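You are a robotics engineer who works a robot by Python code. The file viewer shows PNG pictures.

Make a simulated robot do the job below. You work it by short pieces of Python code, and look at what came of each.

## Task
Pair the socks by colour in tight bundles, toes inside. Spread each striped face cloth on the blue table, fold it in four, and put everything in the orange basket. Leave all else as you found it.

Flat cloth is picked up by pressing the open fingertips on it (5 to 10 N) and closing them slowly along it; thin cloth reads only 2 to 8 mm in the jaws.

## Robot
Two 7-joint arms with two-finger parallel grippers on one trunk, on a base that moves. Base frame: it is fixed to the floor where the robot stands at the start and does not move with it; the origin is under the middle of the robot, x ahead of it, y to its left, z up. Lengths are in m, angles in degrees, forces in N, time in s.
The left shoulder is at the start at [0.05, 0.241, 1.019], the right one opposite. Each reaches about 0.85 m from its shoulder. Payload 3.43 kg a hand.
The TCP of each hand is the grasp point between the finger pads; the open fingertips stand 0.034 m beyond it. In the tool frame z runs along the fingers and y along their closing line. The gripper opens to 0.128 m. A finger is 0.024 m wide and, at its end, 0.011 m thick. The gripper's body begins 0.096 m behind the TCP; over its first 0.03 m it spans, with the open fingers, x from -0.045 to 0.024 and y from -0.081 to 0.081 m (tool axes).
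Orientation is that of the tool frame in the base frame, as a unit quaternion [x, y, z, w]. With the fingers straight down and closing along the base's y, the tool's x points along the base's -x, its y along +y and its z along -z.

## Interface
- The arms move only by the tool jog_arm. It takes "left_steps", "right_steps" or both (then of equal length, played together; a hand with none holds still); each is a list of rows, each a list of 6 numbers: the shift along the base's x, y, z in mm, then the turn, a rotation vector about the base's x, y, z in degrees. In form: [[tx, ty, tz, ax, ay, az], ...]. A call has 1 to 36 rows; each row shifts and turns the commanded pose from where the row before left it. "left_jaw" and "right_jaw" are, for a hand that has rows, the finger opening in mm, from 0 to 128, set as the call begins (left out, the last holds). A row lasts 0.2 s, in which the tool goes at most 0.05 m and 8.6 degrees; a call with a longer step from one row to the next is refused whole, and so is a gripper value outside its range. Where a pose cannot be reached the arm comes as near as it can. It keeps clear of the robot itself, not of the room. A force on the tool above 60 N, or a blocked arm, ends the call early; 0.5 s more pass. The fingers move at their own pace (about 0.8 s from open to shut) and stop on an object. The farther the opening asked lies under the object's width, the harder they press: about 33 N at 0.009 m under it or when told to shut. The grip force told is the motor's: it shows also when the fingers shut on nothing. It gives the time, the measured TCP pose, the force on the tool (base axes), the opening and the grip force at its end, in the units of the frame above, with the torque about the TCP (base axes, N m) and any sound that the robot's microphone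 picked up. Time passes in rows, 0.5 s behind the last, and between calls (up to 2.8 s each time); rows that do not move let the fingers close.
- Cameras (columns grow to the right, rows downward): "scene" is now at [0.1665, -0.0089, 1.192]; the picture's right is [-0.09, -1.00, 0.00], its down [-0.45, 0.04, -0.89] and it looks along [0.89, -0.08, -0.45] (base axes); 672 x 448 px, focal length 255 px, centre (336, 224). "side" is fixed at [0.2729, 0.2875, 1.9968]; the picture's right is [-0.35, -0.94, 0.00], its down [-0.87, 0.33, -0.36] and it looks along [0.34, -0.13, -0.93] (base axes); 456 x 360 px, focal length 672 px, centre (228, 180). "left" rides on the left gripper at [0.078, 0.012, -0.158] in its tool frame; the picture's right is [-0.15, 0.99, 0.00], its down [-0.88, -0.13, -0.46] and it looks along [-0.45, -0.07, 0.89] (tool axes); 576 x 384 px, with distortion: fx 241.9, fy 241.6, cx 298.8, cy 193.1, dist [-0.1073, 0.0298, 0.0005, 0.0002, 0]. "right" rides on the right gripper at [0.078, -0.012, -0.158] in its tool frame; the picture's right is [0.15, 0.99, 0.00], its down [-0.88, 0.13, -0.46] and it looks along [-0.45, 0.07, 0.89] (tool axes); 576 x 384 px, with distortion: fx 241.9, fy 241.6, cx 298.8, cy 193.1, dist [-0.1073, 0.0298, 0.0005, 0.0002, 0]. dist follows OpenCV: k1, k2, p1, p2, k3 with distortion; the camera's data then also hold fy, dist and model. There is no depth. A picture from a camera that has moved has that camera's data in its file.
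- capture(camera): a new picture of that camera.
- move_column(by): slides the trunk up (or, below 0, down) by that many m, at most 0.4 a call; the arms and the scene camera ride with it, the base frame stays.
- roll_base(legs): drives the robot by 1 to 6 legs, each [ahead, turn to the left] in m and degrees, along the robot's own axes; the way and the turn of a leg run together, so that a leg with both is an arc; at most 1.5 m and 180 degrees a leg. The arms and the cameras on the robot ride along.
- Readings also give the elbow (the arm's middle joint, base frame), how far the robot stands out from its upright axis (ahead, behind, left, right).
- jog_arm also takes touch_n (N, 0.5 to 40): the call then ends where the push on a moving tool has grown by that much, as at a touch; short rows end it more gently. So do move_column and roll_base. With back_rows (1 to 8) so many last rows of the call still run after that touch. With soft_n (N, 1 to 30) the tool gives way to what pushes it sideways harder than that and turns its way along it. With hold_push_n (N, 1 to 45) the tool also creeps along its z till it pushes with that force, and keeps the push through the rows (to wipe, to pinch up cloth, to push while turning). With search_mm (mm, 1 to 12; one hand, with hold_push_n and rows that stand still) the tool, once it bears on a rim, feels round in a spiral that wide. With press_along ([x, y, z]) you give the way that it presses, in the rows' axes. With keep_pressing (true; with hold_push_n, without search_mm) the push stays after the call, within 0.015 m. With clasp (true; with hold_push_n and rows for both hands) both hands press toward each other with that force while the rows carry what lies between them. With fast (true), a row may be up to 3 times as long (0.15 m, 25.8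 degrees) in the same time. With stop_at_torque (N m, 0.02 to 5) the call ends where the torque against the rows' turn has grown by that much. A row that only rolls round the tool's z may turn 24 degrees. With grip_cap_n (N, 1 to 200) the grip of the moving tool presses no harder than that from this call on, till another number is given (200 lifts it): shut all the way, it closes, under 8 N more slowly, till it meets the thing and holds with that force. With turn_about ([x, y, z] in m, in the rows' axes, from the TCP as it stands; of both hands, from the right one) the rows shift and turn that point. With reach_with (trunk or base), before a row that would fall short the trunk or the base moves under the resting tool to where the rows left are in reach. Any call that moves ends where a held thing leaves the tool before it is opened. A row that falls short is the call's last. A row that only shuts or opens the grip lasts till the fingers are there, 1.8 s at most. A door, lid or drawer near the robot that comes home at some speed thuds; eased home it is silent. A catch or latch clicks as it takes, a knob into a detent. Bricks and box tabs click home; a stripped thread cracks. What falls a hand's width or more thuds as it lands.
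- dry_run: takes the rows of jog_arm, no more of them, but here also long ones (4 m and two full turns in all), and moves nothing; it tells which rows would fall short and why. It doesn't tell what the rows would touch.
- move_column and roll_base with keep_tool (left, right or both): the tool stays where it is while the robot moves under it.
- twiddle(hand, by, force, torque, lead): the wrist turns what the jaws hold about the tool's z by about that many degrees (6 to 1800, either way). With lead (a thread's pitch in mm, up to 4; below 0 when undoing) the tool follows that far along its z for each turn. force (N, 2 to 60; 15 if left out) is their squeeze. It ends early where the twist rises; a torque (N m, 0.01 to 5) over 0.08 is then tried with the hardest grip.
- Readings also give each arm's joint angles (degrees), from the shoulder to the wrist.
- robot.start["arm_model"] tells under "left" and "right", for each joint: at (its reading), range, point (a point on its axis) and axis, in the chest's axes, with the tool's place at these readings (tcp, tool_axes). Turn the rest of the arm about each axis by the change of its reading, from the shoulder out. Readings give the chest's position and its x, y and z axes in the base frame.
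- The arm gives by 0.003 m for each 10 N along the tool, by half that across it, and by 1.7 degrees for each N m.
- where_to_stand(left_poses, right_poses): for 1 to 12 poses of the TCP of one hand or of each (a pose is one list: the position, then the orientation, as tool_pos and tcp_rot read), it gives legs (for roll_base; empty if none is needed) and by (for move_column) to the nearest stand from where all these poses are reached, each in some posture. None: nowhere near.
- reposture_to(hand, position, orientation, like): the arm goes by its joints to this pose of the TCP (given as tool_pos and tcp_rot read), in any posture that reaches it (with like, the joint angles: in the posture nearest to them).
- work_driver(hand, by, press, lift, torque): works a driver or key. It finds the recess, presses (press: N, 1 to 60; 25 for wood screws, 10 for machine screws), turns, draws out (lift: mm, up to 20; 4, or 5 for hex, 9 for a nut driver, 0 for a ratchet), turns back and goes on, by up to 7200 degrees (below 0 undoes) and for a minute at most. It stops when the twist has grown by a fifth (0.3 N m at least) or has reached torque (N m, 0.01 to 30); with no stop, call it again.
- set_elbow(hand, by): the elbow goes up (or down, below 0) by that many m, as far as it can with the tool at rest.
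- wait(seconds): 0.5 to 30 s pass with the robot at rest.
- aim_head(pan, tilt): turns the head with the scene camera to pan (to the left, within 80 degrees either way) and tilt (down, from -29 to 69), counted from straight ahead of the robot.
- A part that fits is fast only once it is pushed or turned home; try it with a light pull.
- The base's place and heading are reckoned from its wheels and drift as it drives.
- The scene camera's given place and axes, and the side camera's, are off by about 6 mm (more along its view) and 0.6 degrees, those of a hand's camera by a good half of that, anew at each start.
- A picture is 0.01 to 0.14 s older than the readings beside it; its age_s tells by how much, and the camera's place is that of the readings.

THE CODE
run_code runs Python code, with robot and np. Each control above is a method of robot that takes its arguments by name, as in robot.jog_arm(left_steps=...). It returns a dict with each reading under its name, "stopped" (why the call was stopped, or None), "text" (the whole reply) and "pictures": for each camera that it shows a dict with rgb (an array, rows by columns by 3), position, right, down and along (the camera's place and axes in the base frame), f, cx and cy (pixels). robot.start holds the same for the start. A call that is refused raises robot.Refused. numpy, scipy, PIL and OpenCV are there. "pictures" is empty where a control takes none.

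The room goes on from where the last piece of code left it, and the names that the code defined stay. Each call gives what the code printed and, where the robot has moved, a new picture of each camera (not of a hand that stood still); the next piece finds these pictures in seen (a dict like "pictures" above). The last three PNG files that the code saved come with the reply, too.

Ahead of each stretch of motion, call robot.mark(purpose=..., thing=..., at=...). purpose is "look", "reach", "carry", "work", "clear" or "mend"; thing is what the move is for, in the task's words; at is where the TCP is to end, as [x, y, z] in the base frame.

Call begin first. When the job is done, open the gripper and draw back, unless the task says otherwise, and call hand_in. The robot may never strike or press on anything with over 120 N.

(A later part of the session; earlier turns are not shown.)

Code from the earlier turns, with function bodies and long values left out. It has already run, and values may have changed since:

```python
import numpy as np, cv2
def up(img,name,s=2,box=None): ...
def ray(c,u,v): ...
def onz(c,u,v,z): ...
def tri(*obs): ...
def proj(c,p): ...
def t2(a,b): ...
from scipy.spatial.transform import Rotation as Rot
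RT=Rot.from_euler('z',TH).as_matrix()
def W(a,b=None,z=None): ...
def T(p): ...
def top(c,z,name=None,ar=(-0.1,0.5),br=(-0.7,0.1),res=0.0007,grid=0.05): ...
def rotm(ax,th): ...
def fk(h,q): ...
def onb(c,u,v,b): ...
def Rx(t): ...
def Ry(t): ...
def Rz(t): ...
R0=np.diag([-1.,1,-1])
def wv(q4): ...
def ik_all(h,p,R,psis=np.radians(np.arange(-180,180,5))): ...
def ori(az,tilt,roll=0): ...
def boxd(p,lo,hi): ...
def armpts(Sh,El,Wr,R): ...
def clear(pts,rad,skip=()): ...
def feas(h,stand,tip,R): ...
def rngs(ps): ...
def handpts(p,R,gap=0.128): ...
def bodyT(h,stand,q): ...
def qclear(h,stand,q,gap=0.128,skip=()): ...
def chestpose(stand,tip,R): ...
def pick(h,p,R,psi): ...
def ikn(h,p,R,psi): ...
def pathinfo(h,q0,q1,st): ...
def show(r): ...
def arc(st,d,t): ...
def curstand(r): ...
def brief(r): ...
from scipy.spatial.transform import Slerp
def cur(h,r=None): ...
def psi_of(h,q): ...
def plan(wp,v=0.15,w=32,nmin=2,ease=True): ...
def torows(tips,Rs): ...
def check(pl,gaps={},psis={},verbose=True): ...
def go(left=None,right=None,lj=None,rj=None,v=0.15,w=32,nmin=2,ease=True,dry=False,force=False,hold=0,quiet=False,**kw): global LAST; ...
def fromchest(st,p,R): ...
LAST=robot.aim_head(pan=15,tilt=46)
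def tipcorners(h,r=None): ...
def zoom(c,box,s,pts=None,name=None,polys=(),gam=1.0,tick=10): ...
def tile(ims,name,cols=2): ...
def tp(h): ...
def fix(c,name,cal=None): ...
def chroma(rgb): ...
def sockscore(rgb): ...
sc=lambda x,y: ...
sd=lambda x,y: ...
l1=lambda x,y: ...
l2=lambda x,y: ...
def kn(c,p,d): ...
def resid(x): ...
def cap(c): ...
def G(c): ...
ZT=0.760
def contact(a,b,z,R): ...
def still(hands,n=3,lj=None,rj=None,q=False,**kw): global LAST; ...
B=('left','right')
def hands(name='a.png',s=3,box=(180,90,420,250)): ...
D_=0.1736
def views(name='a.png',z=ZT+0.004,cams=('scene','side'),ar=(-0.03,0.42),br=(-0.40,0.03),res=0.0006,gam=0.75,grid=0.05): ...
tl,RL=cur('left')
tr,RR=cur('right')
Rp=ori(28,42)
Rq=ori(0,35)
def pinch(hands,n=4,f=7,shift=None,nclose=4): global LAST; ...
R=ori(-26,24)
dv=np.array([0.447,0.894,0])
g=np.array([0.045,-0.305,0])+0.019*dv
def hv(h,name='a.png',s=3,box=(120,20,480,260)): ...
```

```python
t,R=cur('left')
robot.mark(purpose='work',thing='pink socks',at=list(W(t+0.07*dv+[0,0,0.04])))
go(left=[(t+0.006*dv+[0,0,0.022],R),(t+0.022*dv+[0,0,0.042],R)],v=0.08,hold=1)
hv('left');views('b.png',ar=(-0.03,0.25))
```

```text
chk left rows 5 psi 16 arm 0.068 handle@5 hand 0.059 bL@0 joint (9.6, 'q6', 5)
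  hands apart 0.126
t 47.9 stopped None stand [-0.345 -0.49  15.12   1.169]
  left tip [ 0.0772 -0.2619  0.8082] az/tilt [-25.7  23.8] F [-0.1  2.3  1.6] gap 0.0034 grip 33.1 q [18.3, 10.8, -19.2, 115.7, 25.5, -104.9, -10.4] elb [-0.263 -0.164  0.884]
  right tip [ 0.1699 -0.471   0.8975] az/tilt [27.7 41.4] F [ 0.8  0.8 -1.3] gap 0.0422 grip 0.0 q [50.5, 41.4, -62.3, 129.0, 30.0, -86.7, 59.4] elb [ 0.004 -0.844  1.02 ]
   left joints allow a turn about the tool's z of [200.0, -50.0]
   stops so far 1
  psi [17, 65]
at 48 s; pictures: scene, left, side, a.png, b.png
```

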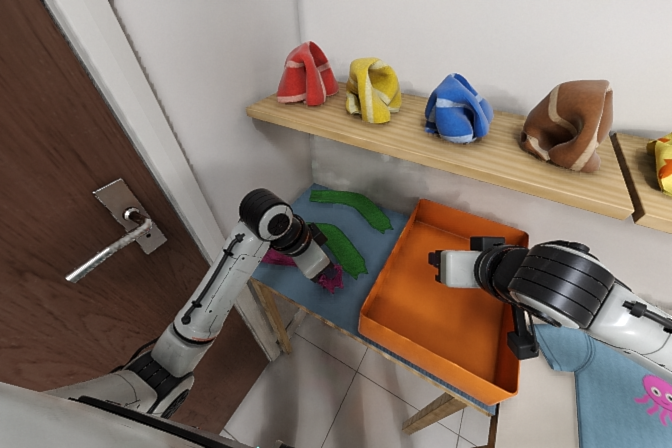

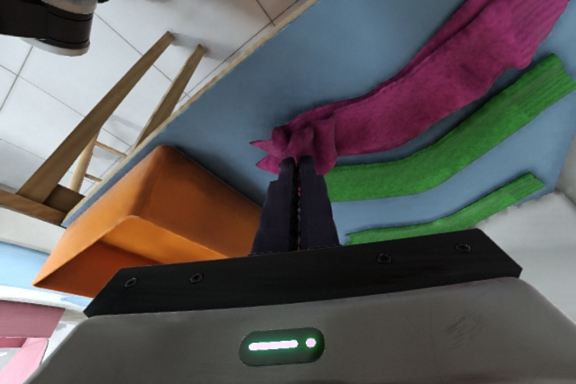

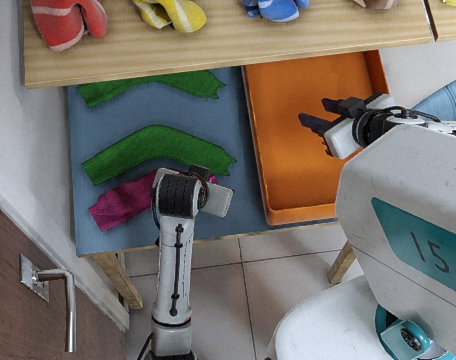

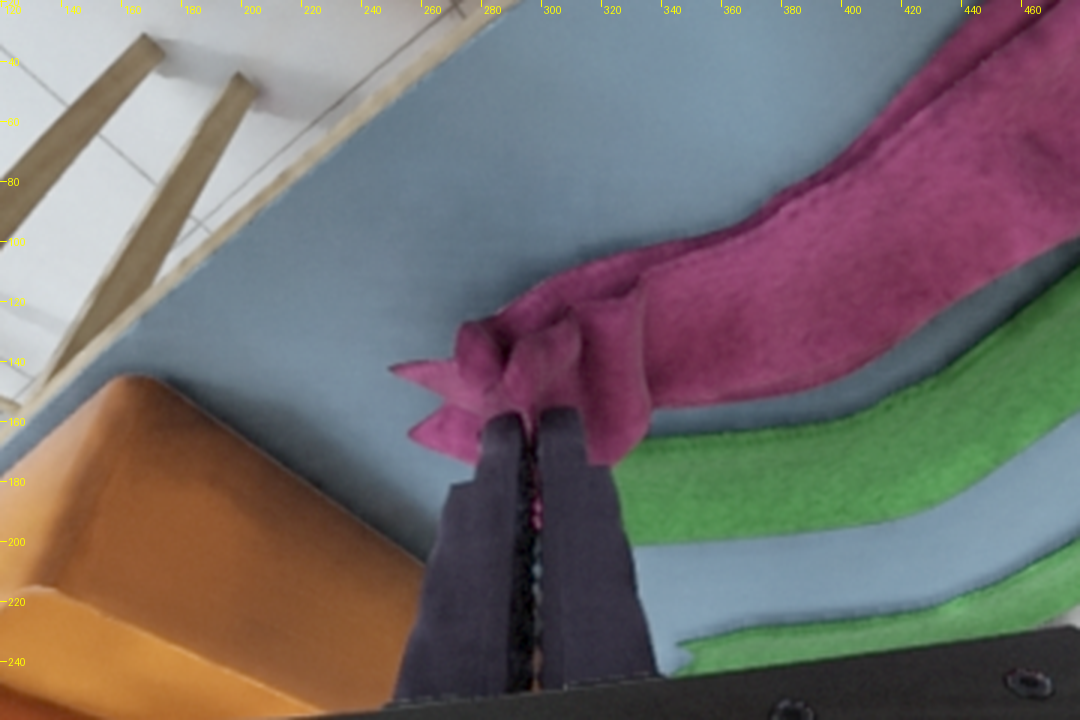

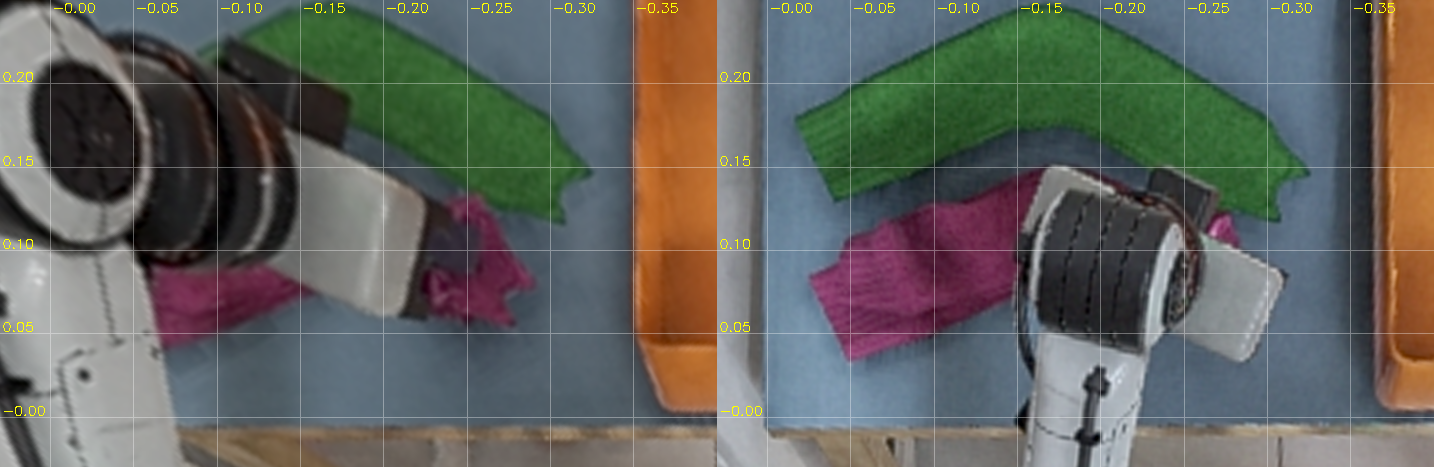

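```python
e=contact(0.106,-0.186,0.775,R)
go(left=[(e-0.05*dv+[0,0,0.04],R),(e-0.015*dv+[0,0,0.022],R),(e,R)],v=0.08,hold=1)
robot.mark(purpose='clear',thing='pink socks',at=LAST['left_tool_pos'])
still(['left'],2,lj=34,q=True)
R2=ori(-24,30)
go(left=[(e+[0,0,0.03],R),(e+[0.02,-0.035,0.06],R2)],v=0.1)
hv('left',box=(100,0,560,240),s=2.5);views('b.png',ar=(-0.03,0.25),cams=('scene','side','left'),z=ZT+0.01)
```

```text
chk left rows 8 psi 17 arm 0.038 handle@8 hand 0.072 handle@6 joint (9.1, 'q6', 3)
  hands apart 0.132
t 49.8 stopped None stand [-0.345 -0.49  15.12   1.169]
  left tip [ 0.1147 -0.1902  0.7797] az/tilt [-26.1  23.8] F [0.8 1.5 3.2] gap 0.0034 grip 33.5 q [21.8, 15.3, -13.3, 102.1, 30.9, -96.8, -20.1] elb [-0.255 -0.136  0.897]
  right tip [ 0.1699 -0.4711  0.8975] az/tilt [27.7 41.4] F [ 0.7  0.8 -1.4] gap 0.0422 grip 0.0 q [50.5, 41.4, -62.3, 129.0, 30.0, -86.7, 59.4] elb [ 0.004 -0.844  1.02 ]
   left joints allow a turn about the tool's z of [180.0, -120.0]
   stops so far 1
  psi [20, 65]
  chk left rows 5 psi 20 arm 0.022 handle@3 hand 0.063 handle@2 joint (13.7, 'q6', 2)
  hands apart 0.156
t 52.4 stopped None stand [-0.345 -0.49  15.12   1.168]
  left tip [ 0.1344 -0.2254  0.8386] az/tilt [-24.4  29.9] F [-0.2  4.   2. ] gap 0.0343 grip 0.1 q [24.8, 11.1, -13.4, 108.1, 29.4, -100.1, -14.6] elb [-0.233 -0.153  0.9  ]
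  right tip [ 0.1699 -0.4709  0.8976] az/tilt [27.7 41.4] F [ 0.2  0.6 -0.9] gap 0.0422 grip 0.1 q [50.5, 41.4, -62.2, 129.1, 30.0, -86.8, 59.4] elb [ 0.004 -0.844  1.02 ]
   left joints allow a turn about the tool's z of [190.0, -100.0]
   stops so far 1
  psi [16, 65]
at 52 s; pictures: scene, left, side, a.png, b.png
```

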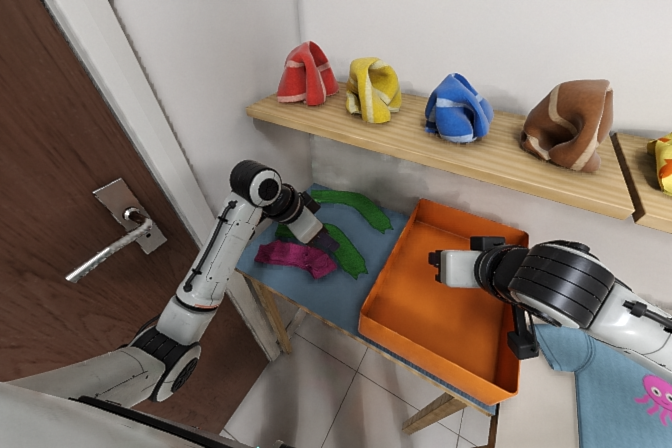

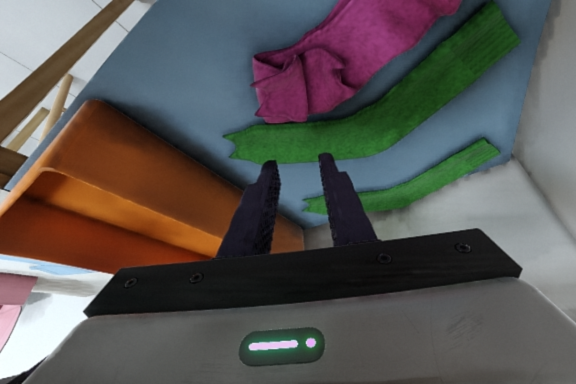

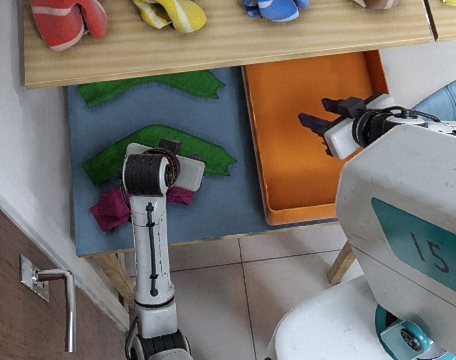

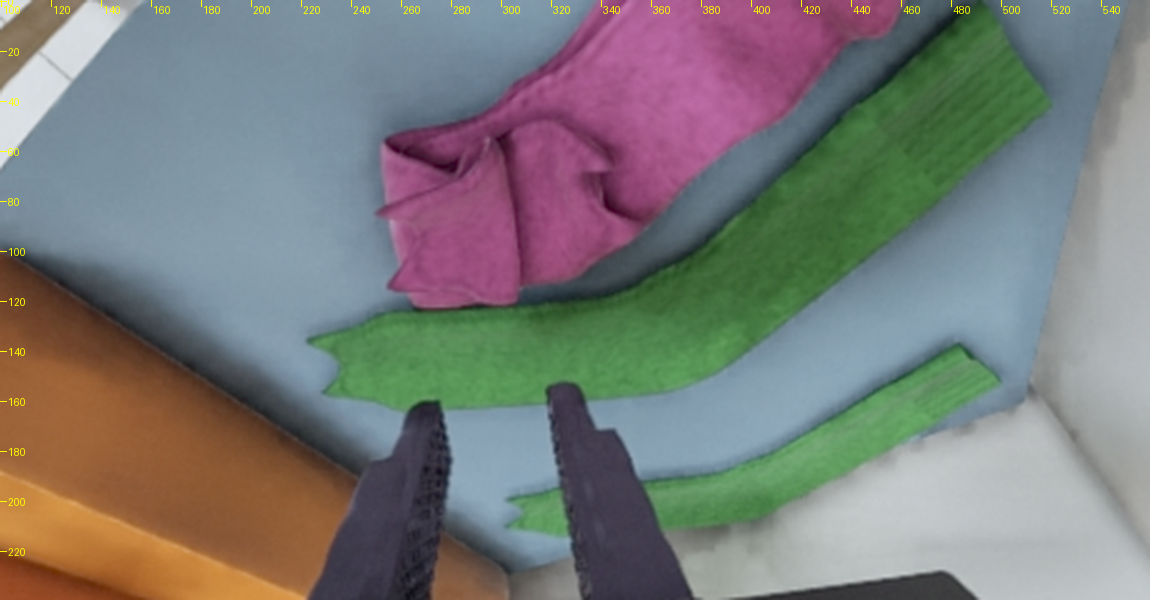

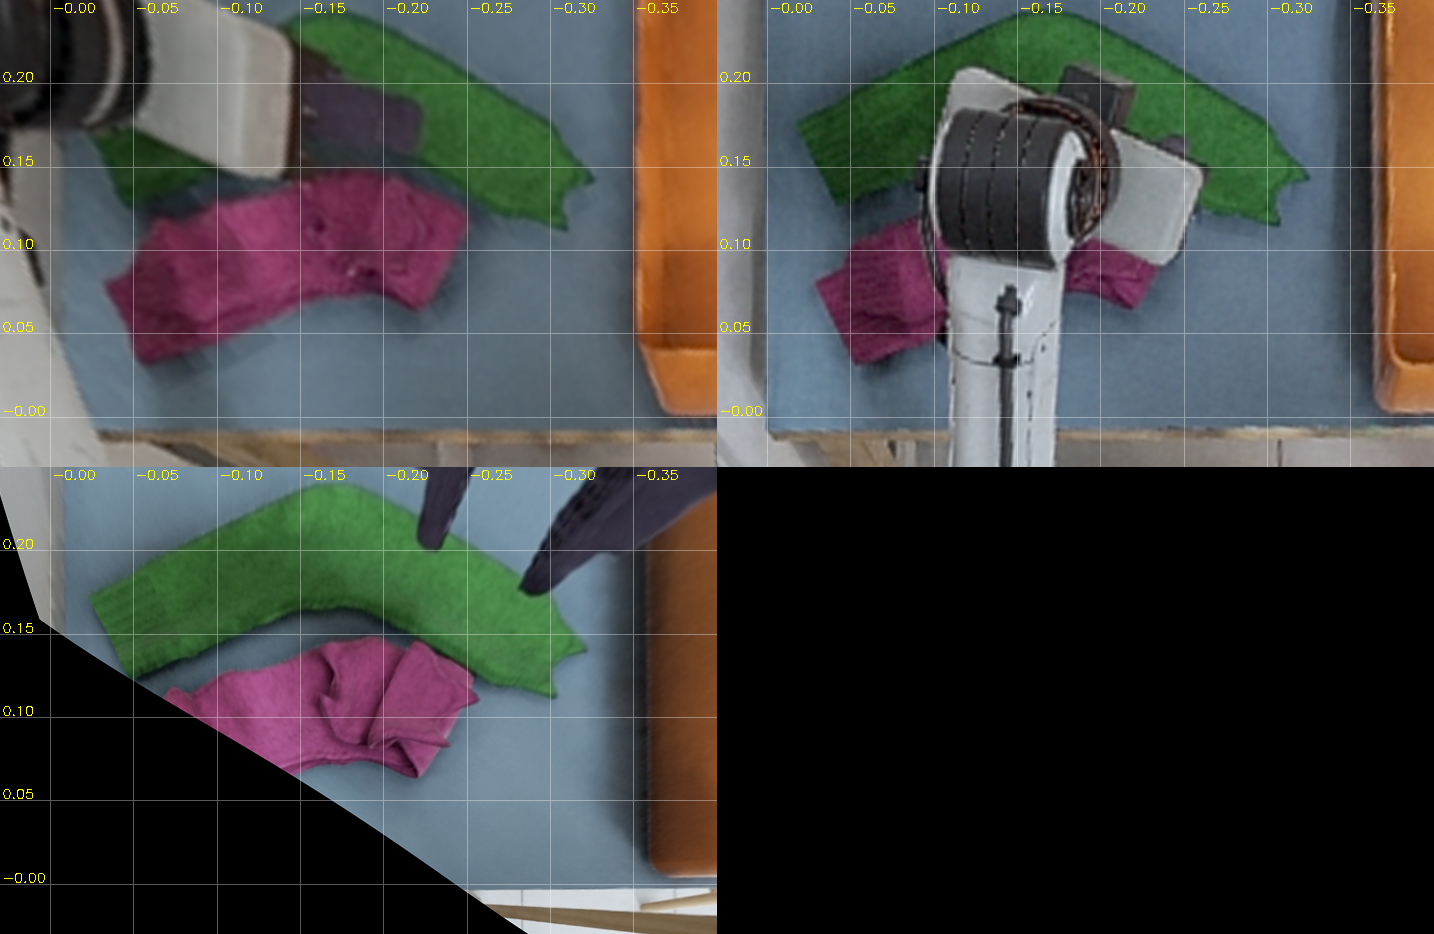

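```python
def oril(az,tilt,lean=0,roll=0):
    """lean>0: the right finger (seen along az) goes lower"""
    return Rz(np.radians(az))@Rx(np.radians(lean))@Ry(-np.radians(tilt))@R0@Rz(np.radians(roll))
R=oril(-22,24,5);dv=np.array([0.375,0.927,0]);g=np.array([0.093,-0.236,0])+0.015*dv
robot.mark(purpose='reach',thing='folded end of the pink socks',at=list(W((g[0],g[1],0.80))))
go(left=[(contact(g[0],g[1],0.792,R),R),(contact(g[0],g[1],0.770,R),R)],lj=46,v=0.1)
robot.mark(purpose='work',thing='pink socks',at=LAST['left_tool_pos'])
pinch(['left'],shift={'left':0.010*dv},nclose=5)
hv('left')
```

```text
chk left rows 5 psi 16 arm 0.043 handle@0 hand 0.078 shelf@0 joint (14.0, 'q6', 2)
  hands apart 0.148
t 53.9 stopped None stand [-0.345 -0.49  15.12   1.168]
  left tip [ 0.1078 -0.2258  0.7743] az/tilt [-10.6  24.5] F [0.9 2.6 1.1] gap 0.0462 grip 0.0 q [18.1, 12.3, -20.3, 108.5, 19.7, -95.8, -11.4] elb [-0.266 -0.158  0.885]
  right tip [ 0.1699 -0.471   0.8975] az/tilt [27.7 41.4] F [ 0.2  0.5 -1. ] gap 0.0422 grip 0.1 q [50.5, 41.4, -62.2, 129.1, 30.0, -86.8, 59.4] elb [ 0.004 -0.844  1.02 ]
   left joints allow a turn about the tool's z of [200.0, -50.0]
   stops so far 1
  psi [19, 65]
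pressed [('left', array([ 0.1074, -0.2261,  0.7688]), 5.9)]
t 57.6 stopped None stand [-0.346 -0.49  15.12   1.168]
  left tip [ 0.1117 -0.2158  0.7698] az/tilt [-9.9 24.9] F [-1.4  3.2  7.9] gap 0.0095 grip 13.5 q [18.0, 13.1, -19.5, 107.2, 20.3, -94.0, -12.4] elb [-0.268 -0.153  0.886]
  right tip [ 0.1695 -0.4712  0.8977] az/tilt [27.7 41.4] F [ 0.2  0.6 -1.1] gap 0.0422 grip 0.2 q [50.5, 41.4, -62.2, 129.1, 30.0, -86.8, 59.4] elb [ 0.004 -0.844  1.02 ]
   left joints allow a turn about the tool's z of [200.0, -60.0]
   stops so far 1
at 58 s; pictures: scene, left, side, a.png
```

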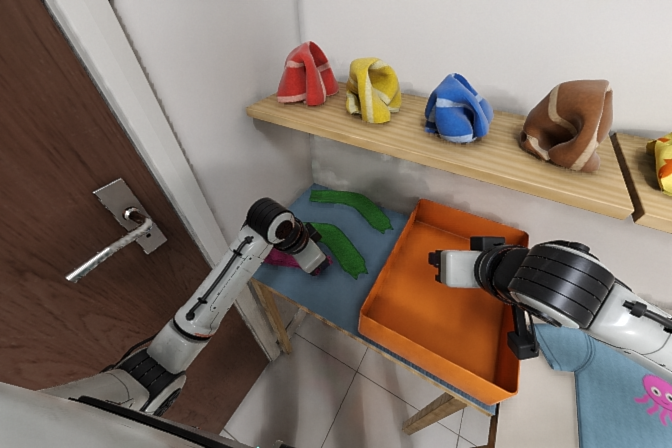

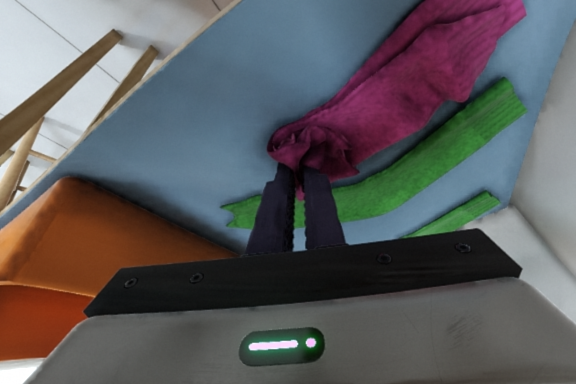

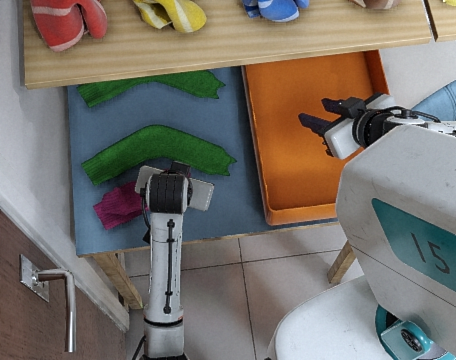

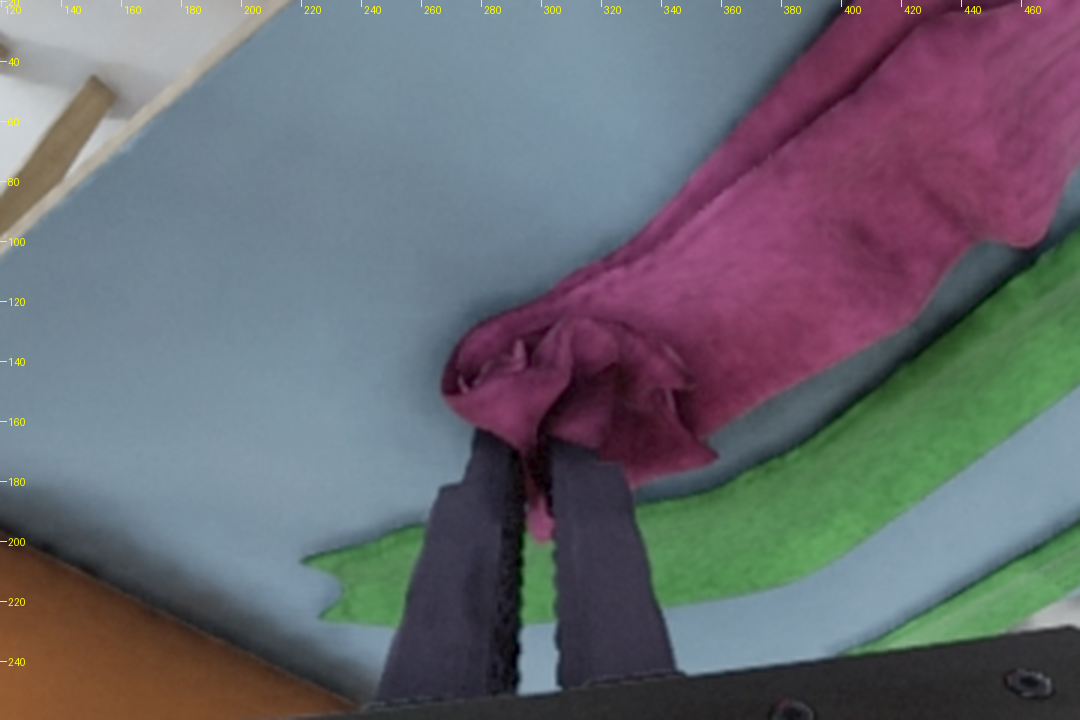

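```python
t,R=cur('left');R2=ori(18,30);Rm=Slerp([0,1],Rot.from_matrix([R,R2]))
e=contact(0.093,-0.122,0.778,R2)
go(left=[(t+[0.002,0.008,0.025],R),(t+[0.003,0.04,0.045],Rm(.4).as_matrix()),(e+[0.004,-0.012,0.025],Rm(.9).as_matrix()),(e,R2)],v=0.08,hold=1)
hv('left','c.png')
robot.mark(purpose='clear',thing='pink socks',at=LAST['left_tool_pos'])
still(['left'],2,lj=30,q=True)
go(left=[(e+[0,0,0.03],R2),(e+[0.02,0.02,0.055],ori(20,33))],v=0.1)
hv('left',box=(100,0,560,240),s=2.5);views('b.png',ar=(-0.03,0.25),cams=('scene','side','left'),z=ZT+0.01)
```

```text
chk left rows 11 psi 19 arm 0.043 handle@7 hand 0.068 wall@11 joint (15.6, 'q6', 5)
  hands apart 0.163
t 60.6 stopped None stand [-0.345 -0.49  15.12   1.168]
  left tip [ 0.101  -0.1204  0.7798] az/tilt [16.7 29.7] F [-0.2  2.   2.9] gap 0.0082 grip 23.7 q [12.2, 10.2, -8.2, 111.5, 6.4, -92.7, 13.5] elb [-0.293 -0.172  0.874]
  right tip [ 0.1699 -0.4711  0.8976] az/tilt [27.7 41.4] F [ 0.1  0.2 -1. ] gap 0.0422 grip 0.0 q [50.5, 41.4, -62.2, 129.1, 30.0, -86.8, 59.4] elb [ 0.004 -0.844  1.02 ]
   left joints allow a turn about the tool's z of [240.0, -40.0]
   stops so far 1
  psi [13, 65]
  chk left rows 5 psi 13 arm 0.045 handle@5 hand 0.053 wall@5 joint (15.8, 'q6', 3)
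  hands apart 0.216
t 63.3 stopped None stand [-0.345 -0.49  15.12   1.168]
  left tip [ 0.122  -0.0989  0.8389] az/tilt [20.  33.2] F [-0.7 -0.8  1. ] gap 0.0303 grip 0.0 q [19.2, 10.4, -6.9, 113.0, 5.8, -98.1, 14.3] elb [-0.258 -0.161  0.886]
  right tip [ 0.1699 -0.471   0.8975] az/tilt [27.7 41.4] F [ 0.2  0.1 -1. ] gap 0.0422 grip 0.1 q [50.5, 41.4, -62.2, 129.1, 30.0, -86.8, 59.4] elb [ 0.004 -0.844  1.02 ]
   left joints allow a turn about the tool's z of [240.0, -70.0]
   stops so far 1
  psi [13, 65]
at 63 s; pictures: scene, left, side, c.png, a.png, b.png
```

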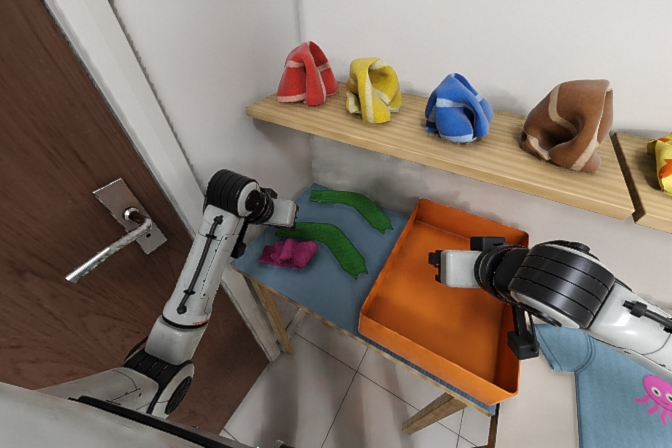

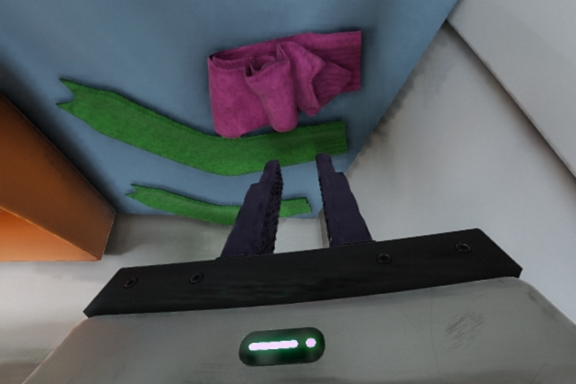

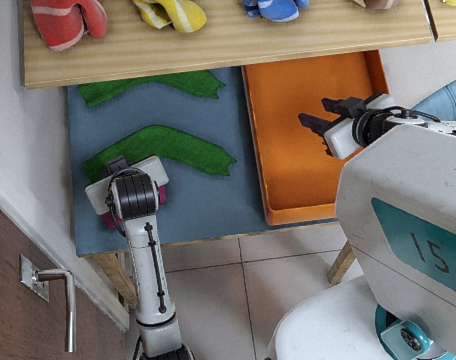

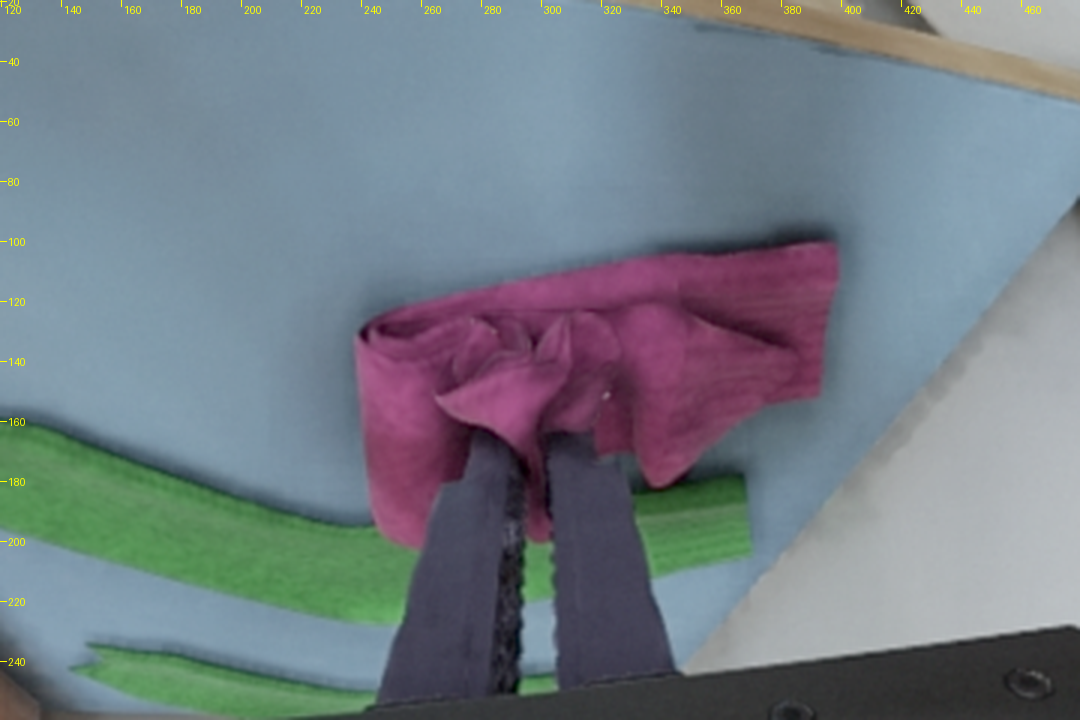

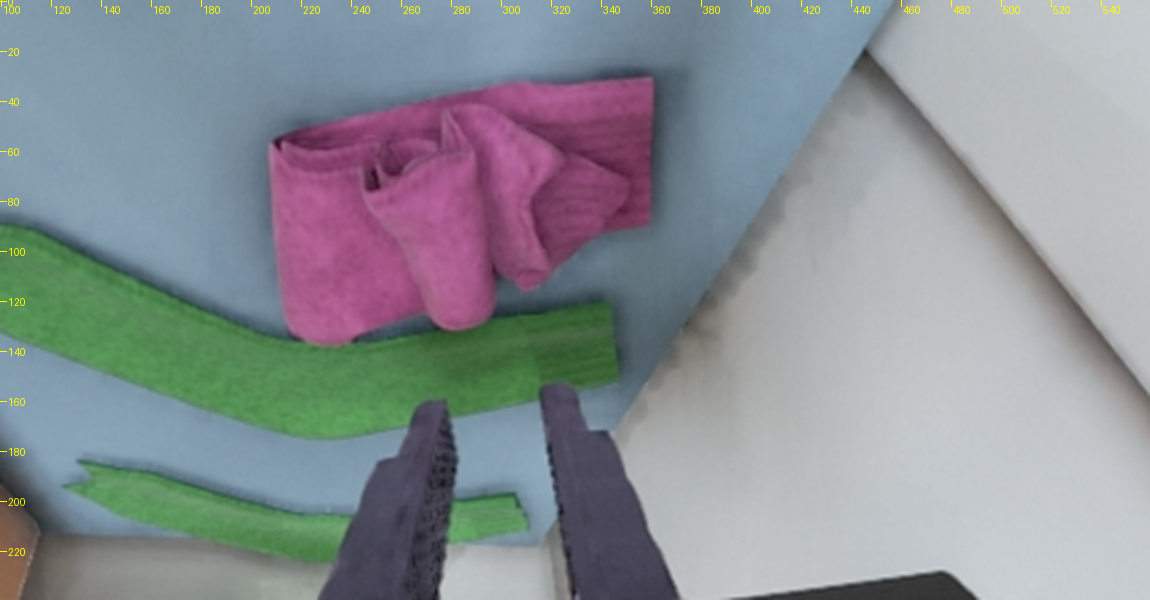

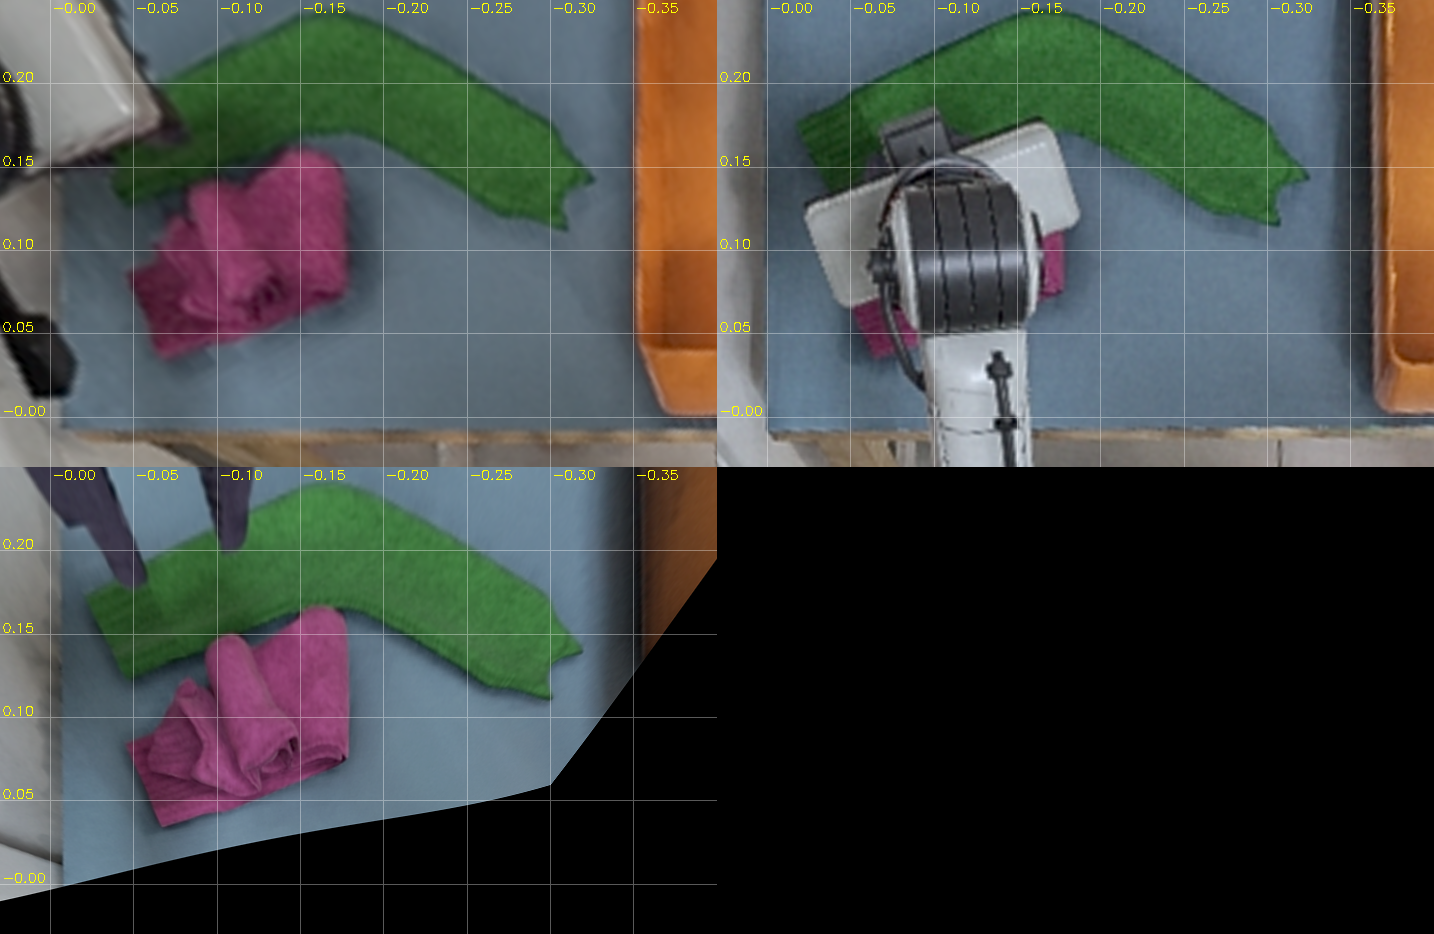

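```python
cl=cap('left');cs=cap('scene')
tile([zoom(cl,(200,20,380,150),6,gam=.6),zoom(cs,(250,228,330,278),12,gam=.6)],'a.png',cols=1)
for nm,uv in dict(lc_near=(360,30),lc_far=(359,89),tc_corner=(350,74),tc_far=(311,115),tc_mid=(340,89),toetip=(324,63),toe2=(318,106),crease_n=(208,58),crease_f=(222,136)).items():
    print(nm,[T(onz(cl,*uv,z))[:2] for z in(0.764,0.772,0.78)])
```

```text
lc_near [array([ 0.0363, -0.065 ]), array([ 0.0332, -0.0683]), array([ 0.0301, -0.0717])]
lc_far [array([ 0.0874, -0.0425]), array([ 0.0822, -0.0468]), array([ 0.077 , -0.0511])]
tc_corner [array([ 0.0741, -0.0576]), array([ 0.0694, -0.0612]), array([ 0.0647, -0.0649])]
tc_far [array([ 0.127 , -0.0793]), array([ 0.1202, -0.0821]), array([ 0.1133, -0.0848])]
tc_mid [array([ 0.091 , -0.0607]), array([ 0.0856, -0.0642]), array([ 0.0802, -0.0678])]
toetip [array([ 0.0686, -0.0839]), array([ 0.0641, -0.0865]), array([ 0.0597, -0.0891])]
toe2 [array([ 0.1143, -0.0755]), array([ 0.108 , -0.0784]), array([ 0.1016, -0.0813])]
crease_n [array([ 0.0802, -0.179 ]), array([ 0.0753, -0.1776]), array([ 0.0704, -0.1762])]
crease_f [array([ 0.1716, -0.1703]), array([ 0.1629, -0.1693]), array([ 0.1542, -0.1682])]
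at 63 s; pictures: a.png
```

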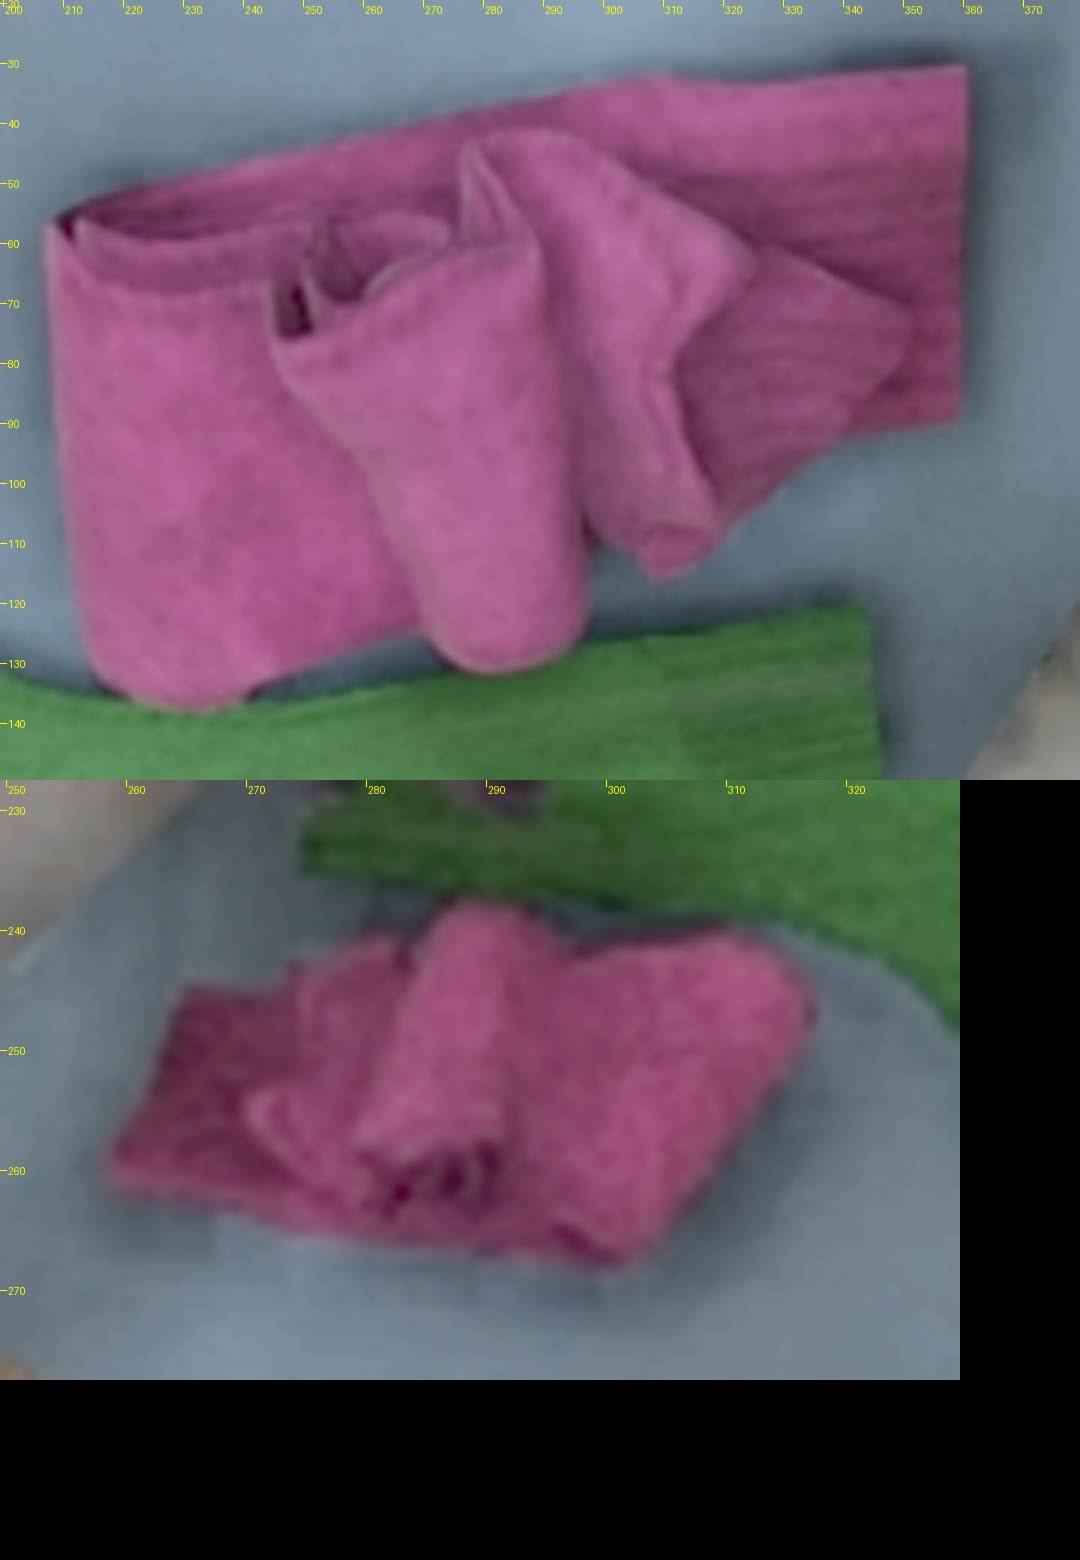

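```python
R=oril(27,32,-2.5);dv=np.array([0.42,-0.907,0]);g=np.array([0.066,-0.052,0])+0.009*dv
robot.mark(purpose='reach',thing='cuffs of the pink socks',at=list(W((g[0],g[1],0.80))))
go(left=[(contact(g[0]+.003,g[1]-.002,0.795,R),R),(contact(g[0],g[1],0.768,R),R)],lj=36,v=0.1)
robot.mark(purpose='work',thing='pink socks',at=LAST['left_tool_pos'])
pinch(['left'],shift={'left':0.008*dv},nclose=5)
hv('left')
```

```text
chk left rows 6 psi 13 arm 0.015 handle@5 hand 0.012 wall@6 joint (16.9, 'q6', 0)
  hands apart 0.225
t 64.9 stopped None stand [-0.345 -0.49  15.12   1.168]
  left tip [ 0.0775 -0.0554  0.7733] az/tilt [23.3 32.1] F [0.  2.5 3. ] gap 0.036 grip 0.0 q [7.5, 12.3, 0.4, 112.6, 7.1, -88.2, 15.6] elb [-0.319 -0.164  0.871]
  right tip [ 0.1699 -0.4711  0.8975] az/tilt [27.7 41.4] F [ 0.2  0.1 -1. ] gap 0.0422 grip 0.1 q [50.5, 41.4, -62.2, 129.1, 30.0, -86.8, 59.4] elb [ 0.004 -0.844  1.02 ]
   left joints allow a turn about the tool's z of [240.0, -40.0]
   stops so far 1
  psi [14, 65]
pressed [('left', array([ 0.0778, -0.0557,  0.7713]), 6.0)]
t 67.9 stopped None stand [-0.345 -0.49  15.115  1.168]
  left tip [ 0.0816 -0.0637  0.7711] az/tilt [23.5 32.5] F [-0.1  0.8  6.7] gap 0.0034 grip 33.7 q [7.5, 11.4, -0.8, 112.3, 5.6, -87.6, 16.7] elb [-0.318 -0.17   0.87 ]
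  right tip [ 0.1698 -0.4713  0.8976] az/tilt [27.7 41.5] F [ 0.3  0.2 -1.1] gap 0.0422 grip 0.1 q [50.5, 41.4, -62.2, 129.1, 30.0, -86.8, 59.4] elb [ 0.004 -0.844  1.02 ]
   left joints allow a turn about the tool's z of [250.0, -40.0]
   stops so far 1
at 68 s; pictures: scene, left, side, a.png
```

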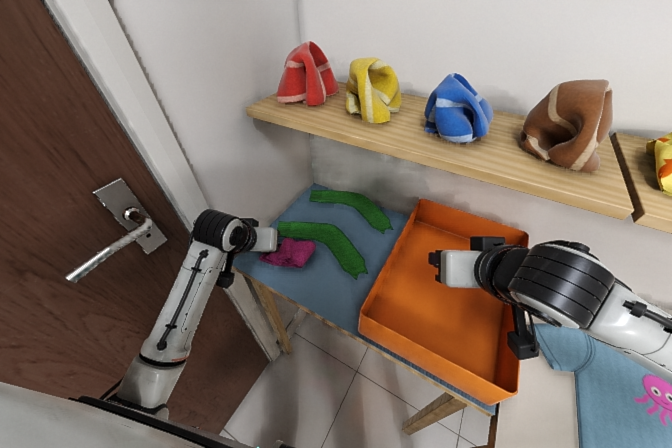

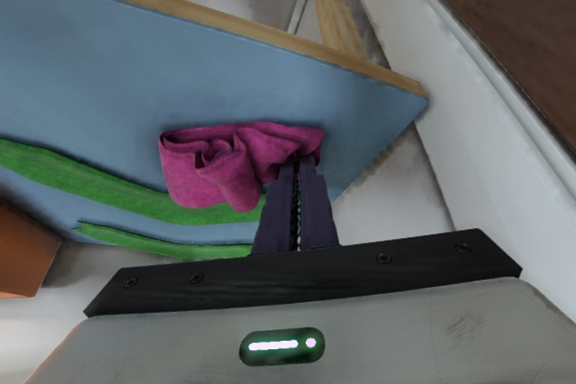

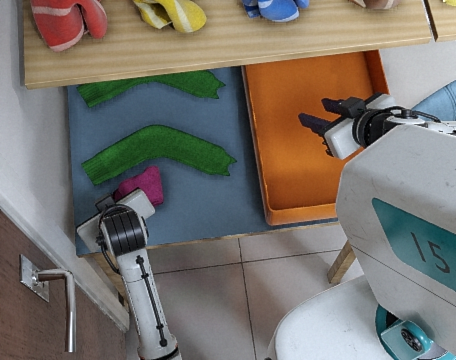

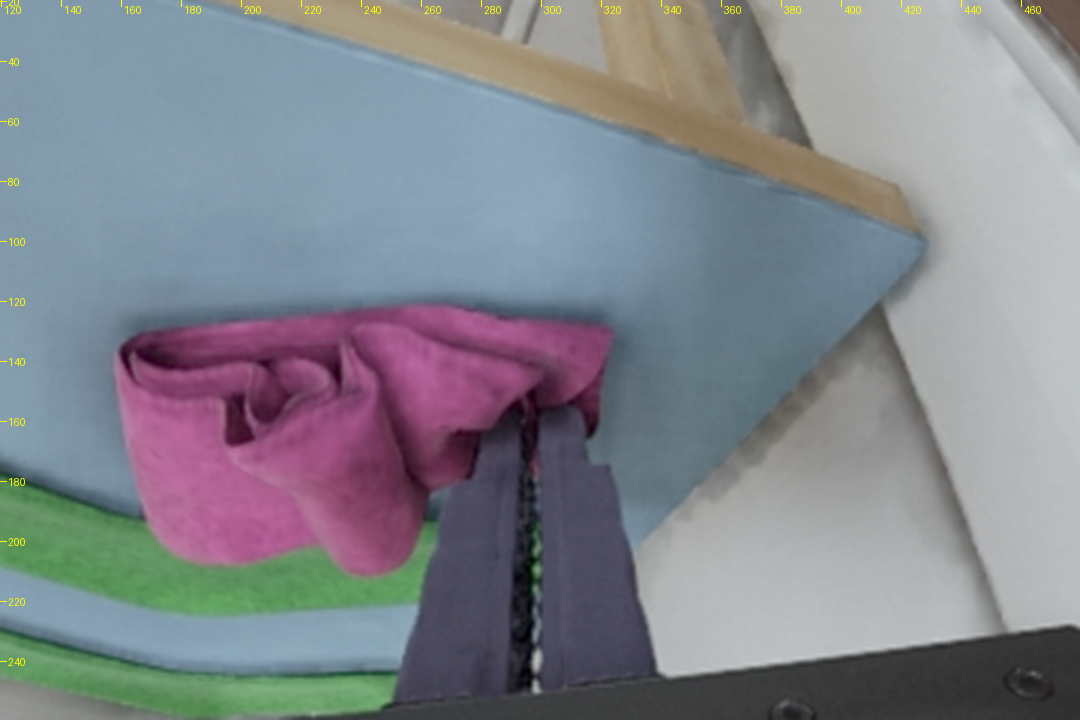

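```python
t,R=cur('left');R2=ori(15,30)
go(left=[(t+0.006*dv+[0,0,0.02],R),(t+0.025*dv+[0,0,0.04],R),(t+0.055*dv+[0,0,0.045],ori(20,31))],v=0.06,hold=1)
hv('left');zoom(cap('scene'),(250,215,340,285),10,gam=.6,name='b.png')
```

```text
chk left rows 8 psi 13 arm 0.024 handle@1 hand 0.021 wall@0 joint (16.9, 'q6', 8)
  hands apart 0.218
t 70.1 stopped None stand [-0.345 -0.49  15.12   1.168]
  left tip [ 0.1038 -0.1132  0.8135] az/tilt [19.6 30.5] F [0.5 2.4 0.9] gap 0.0034 grip 33.4 q [15.5, 9.6, -7.7, 114.0, 4.9, -98.1, 14.5] elb [-0.275 -0.17   0.879]
  right tip [ 0.1699 -0.4709  0.8975] az/tilt [27.7 41.4] F [ 0.3  0.7 -1.3] gap 0.0422 grip 0.1 q [50.5, 41.4, -62.2, 129.1, 30.0, -86.8, 59.4] elb [ 0.004 -0.844  1.02 ]
   left joints allow a turn about the tool's z of [240.0, -40.0]
   stops so far 1
  psi [12, 65]
at 70 s; pictures: scene, left, side, a.png, b.png
```

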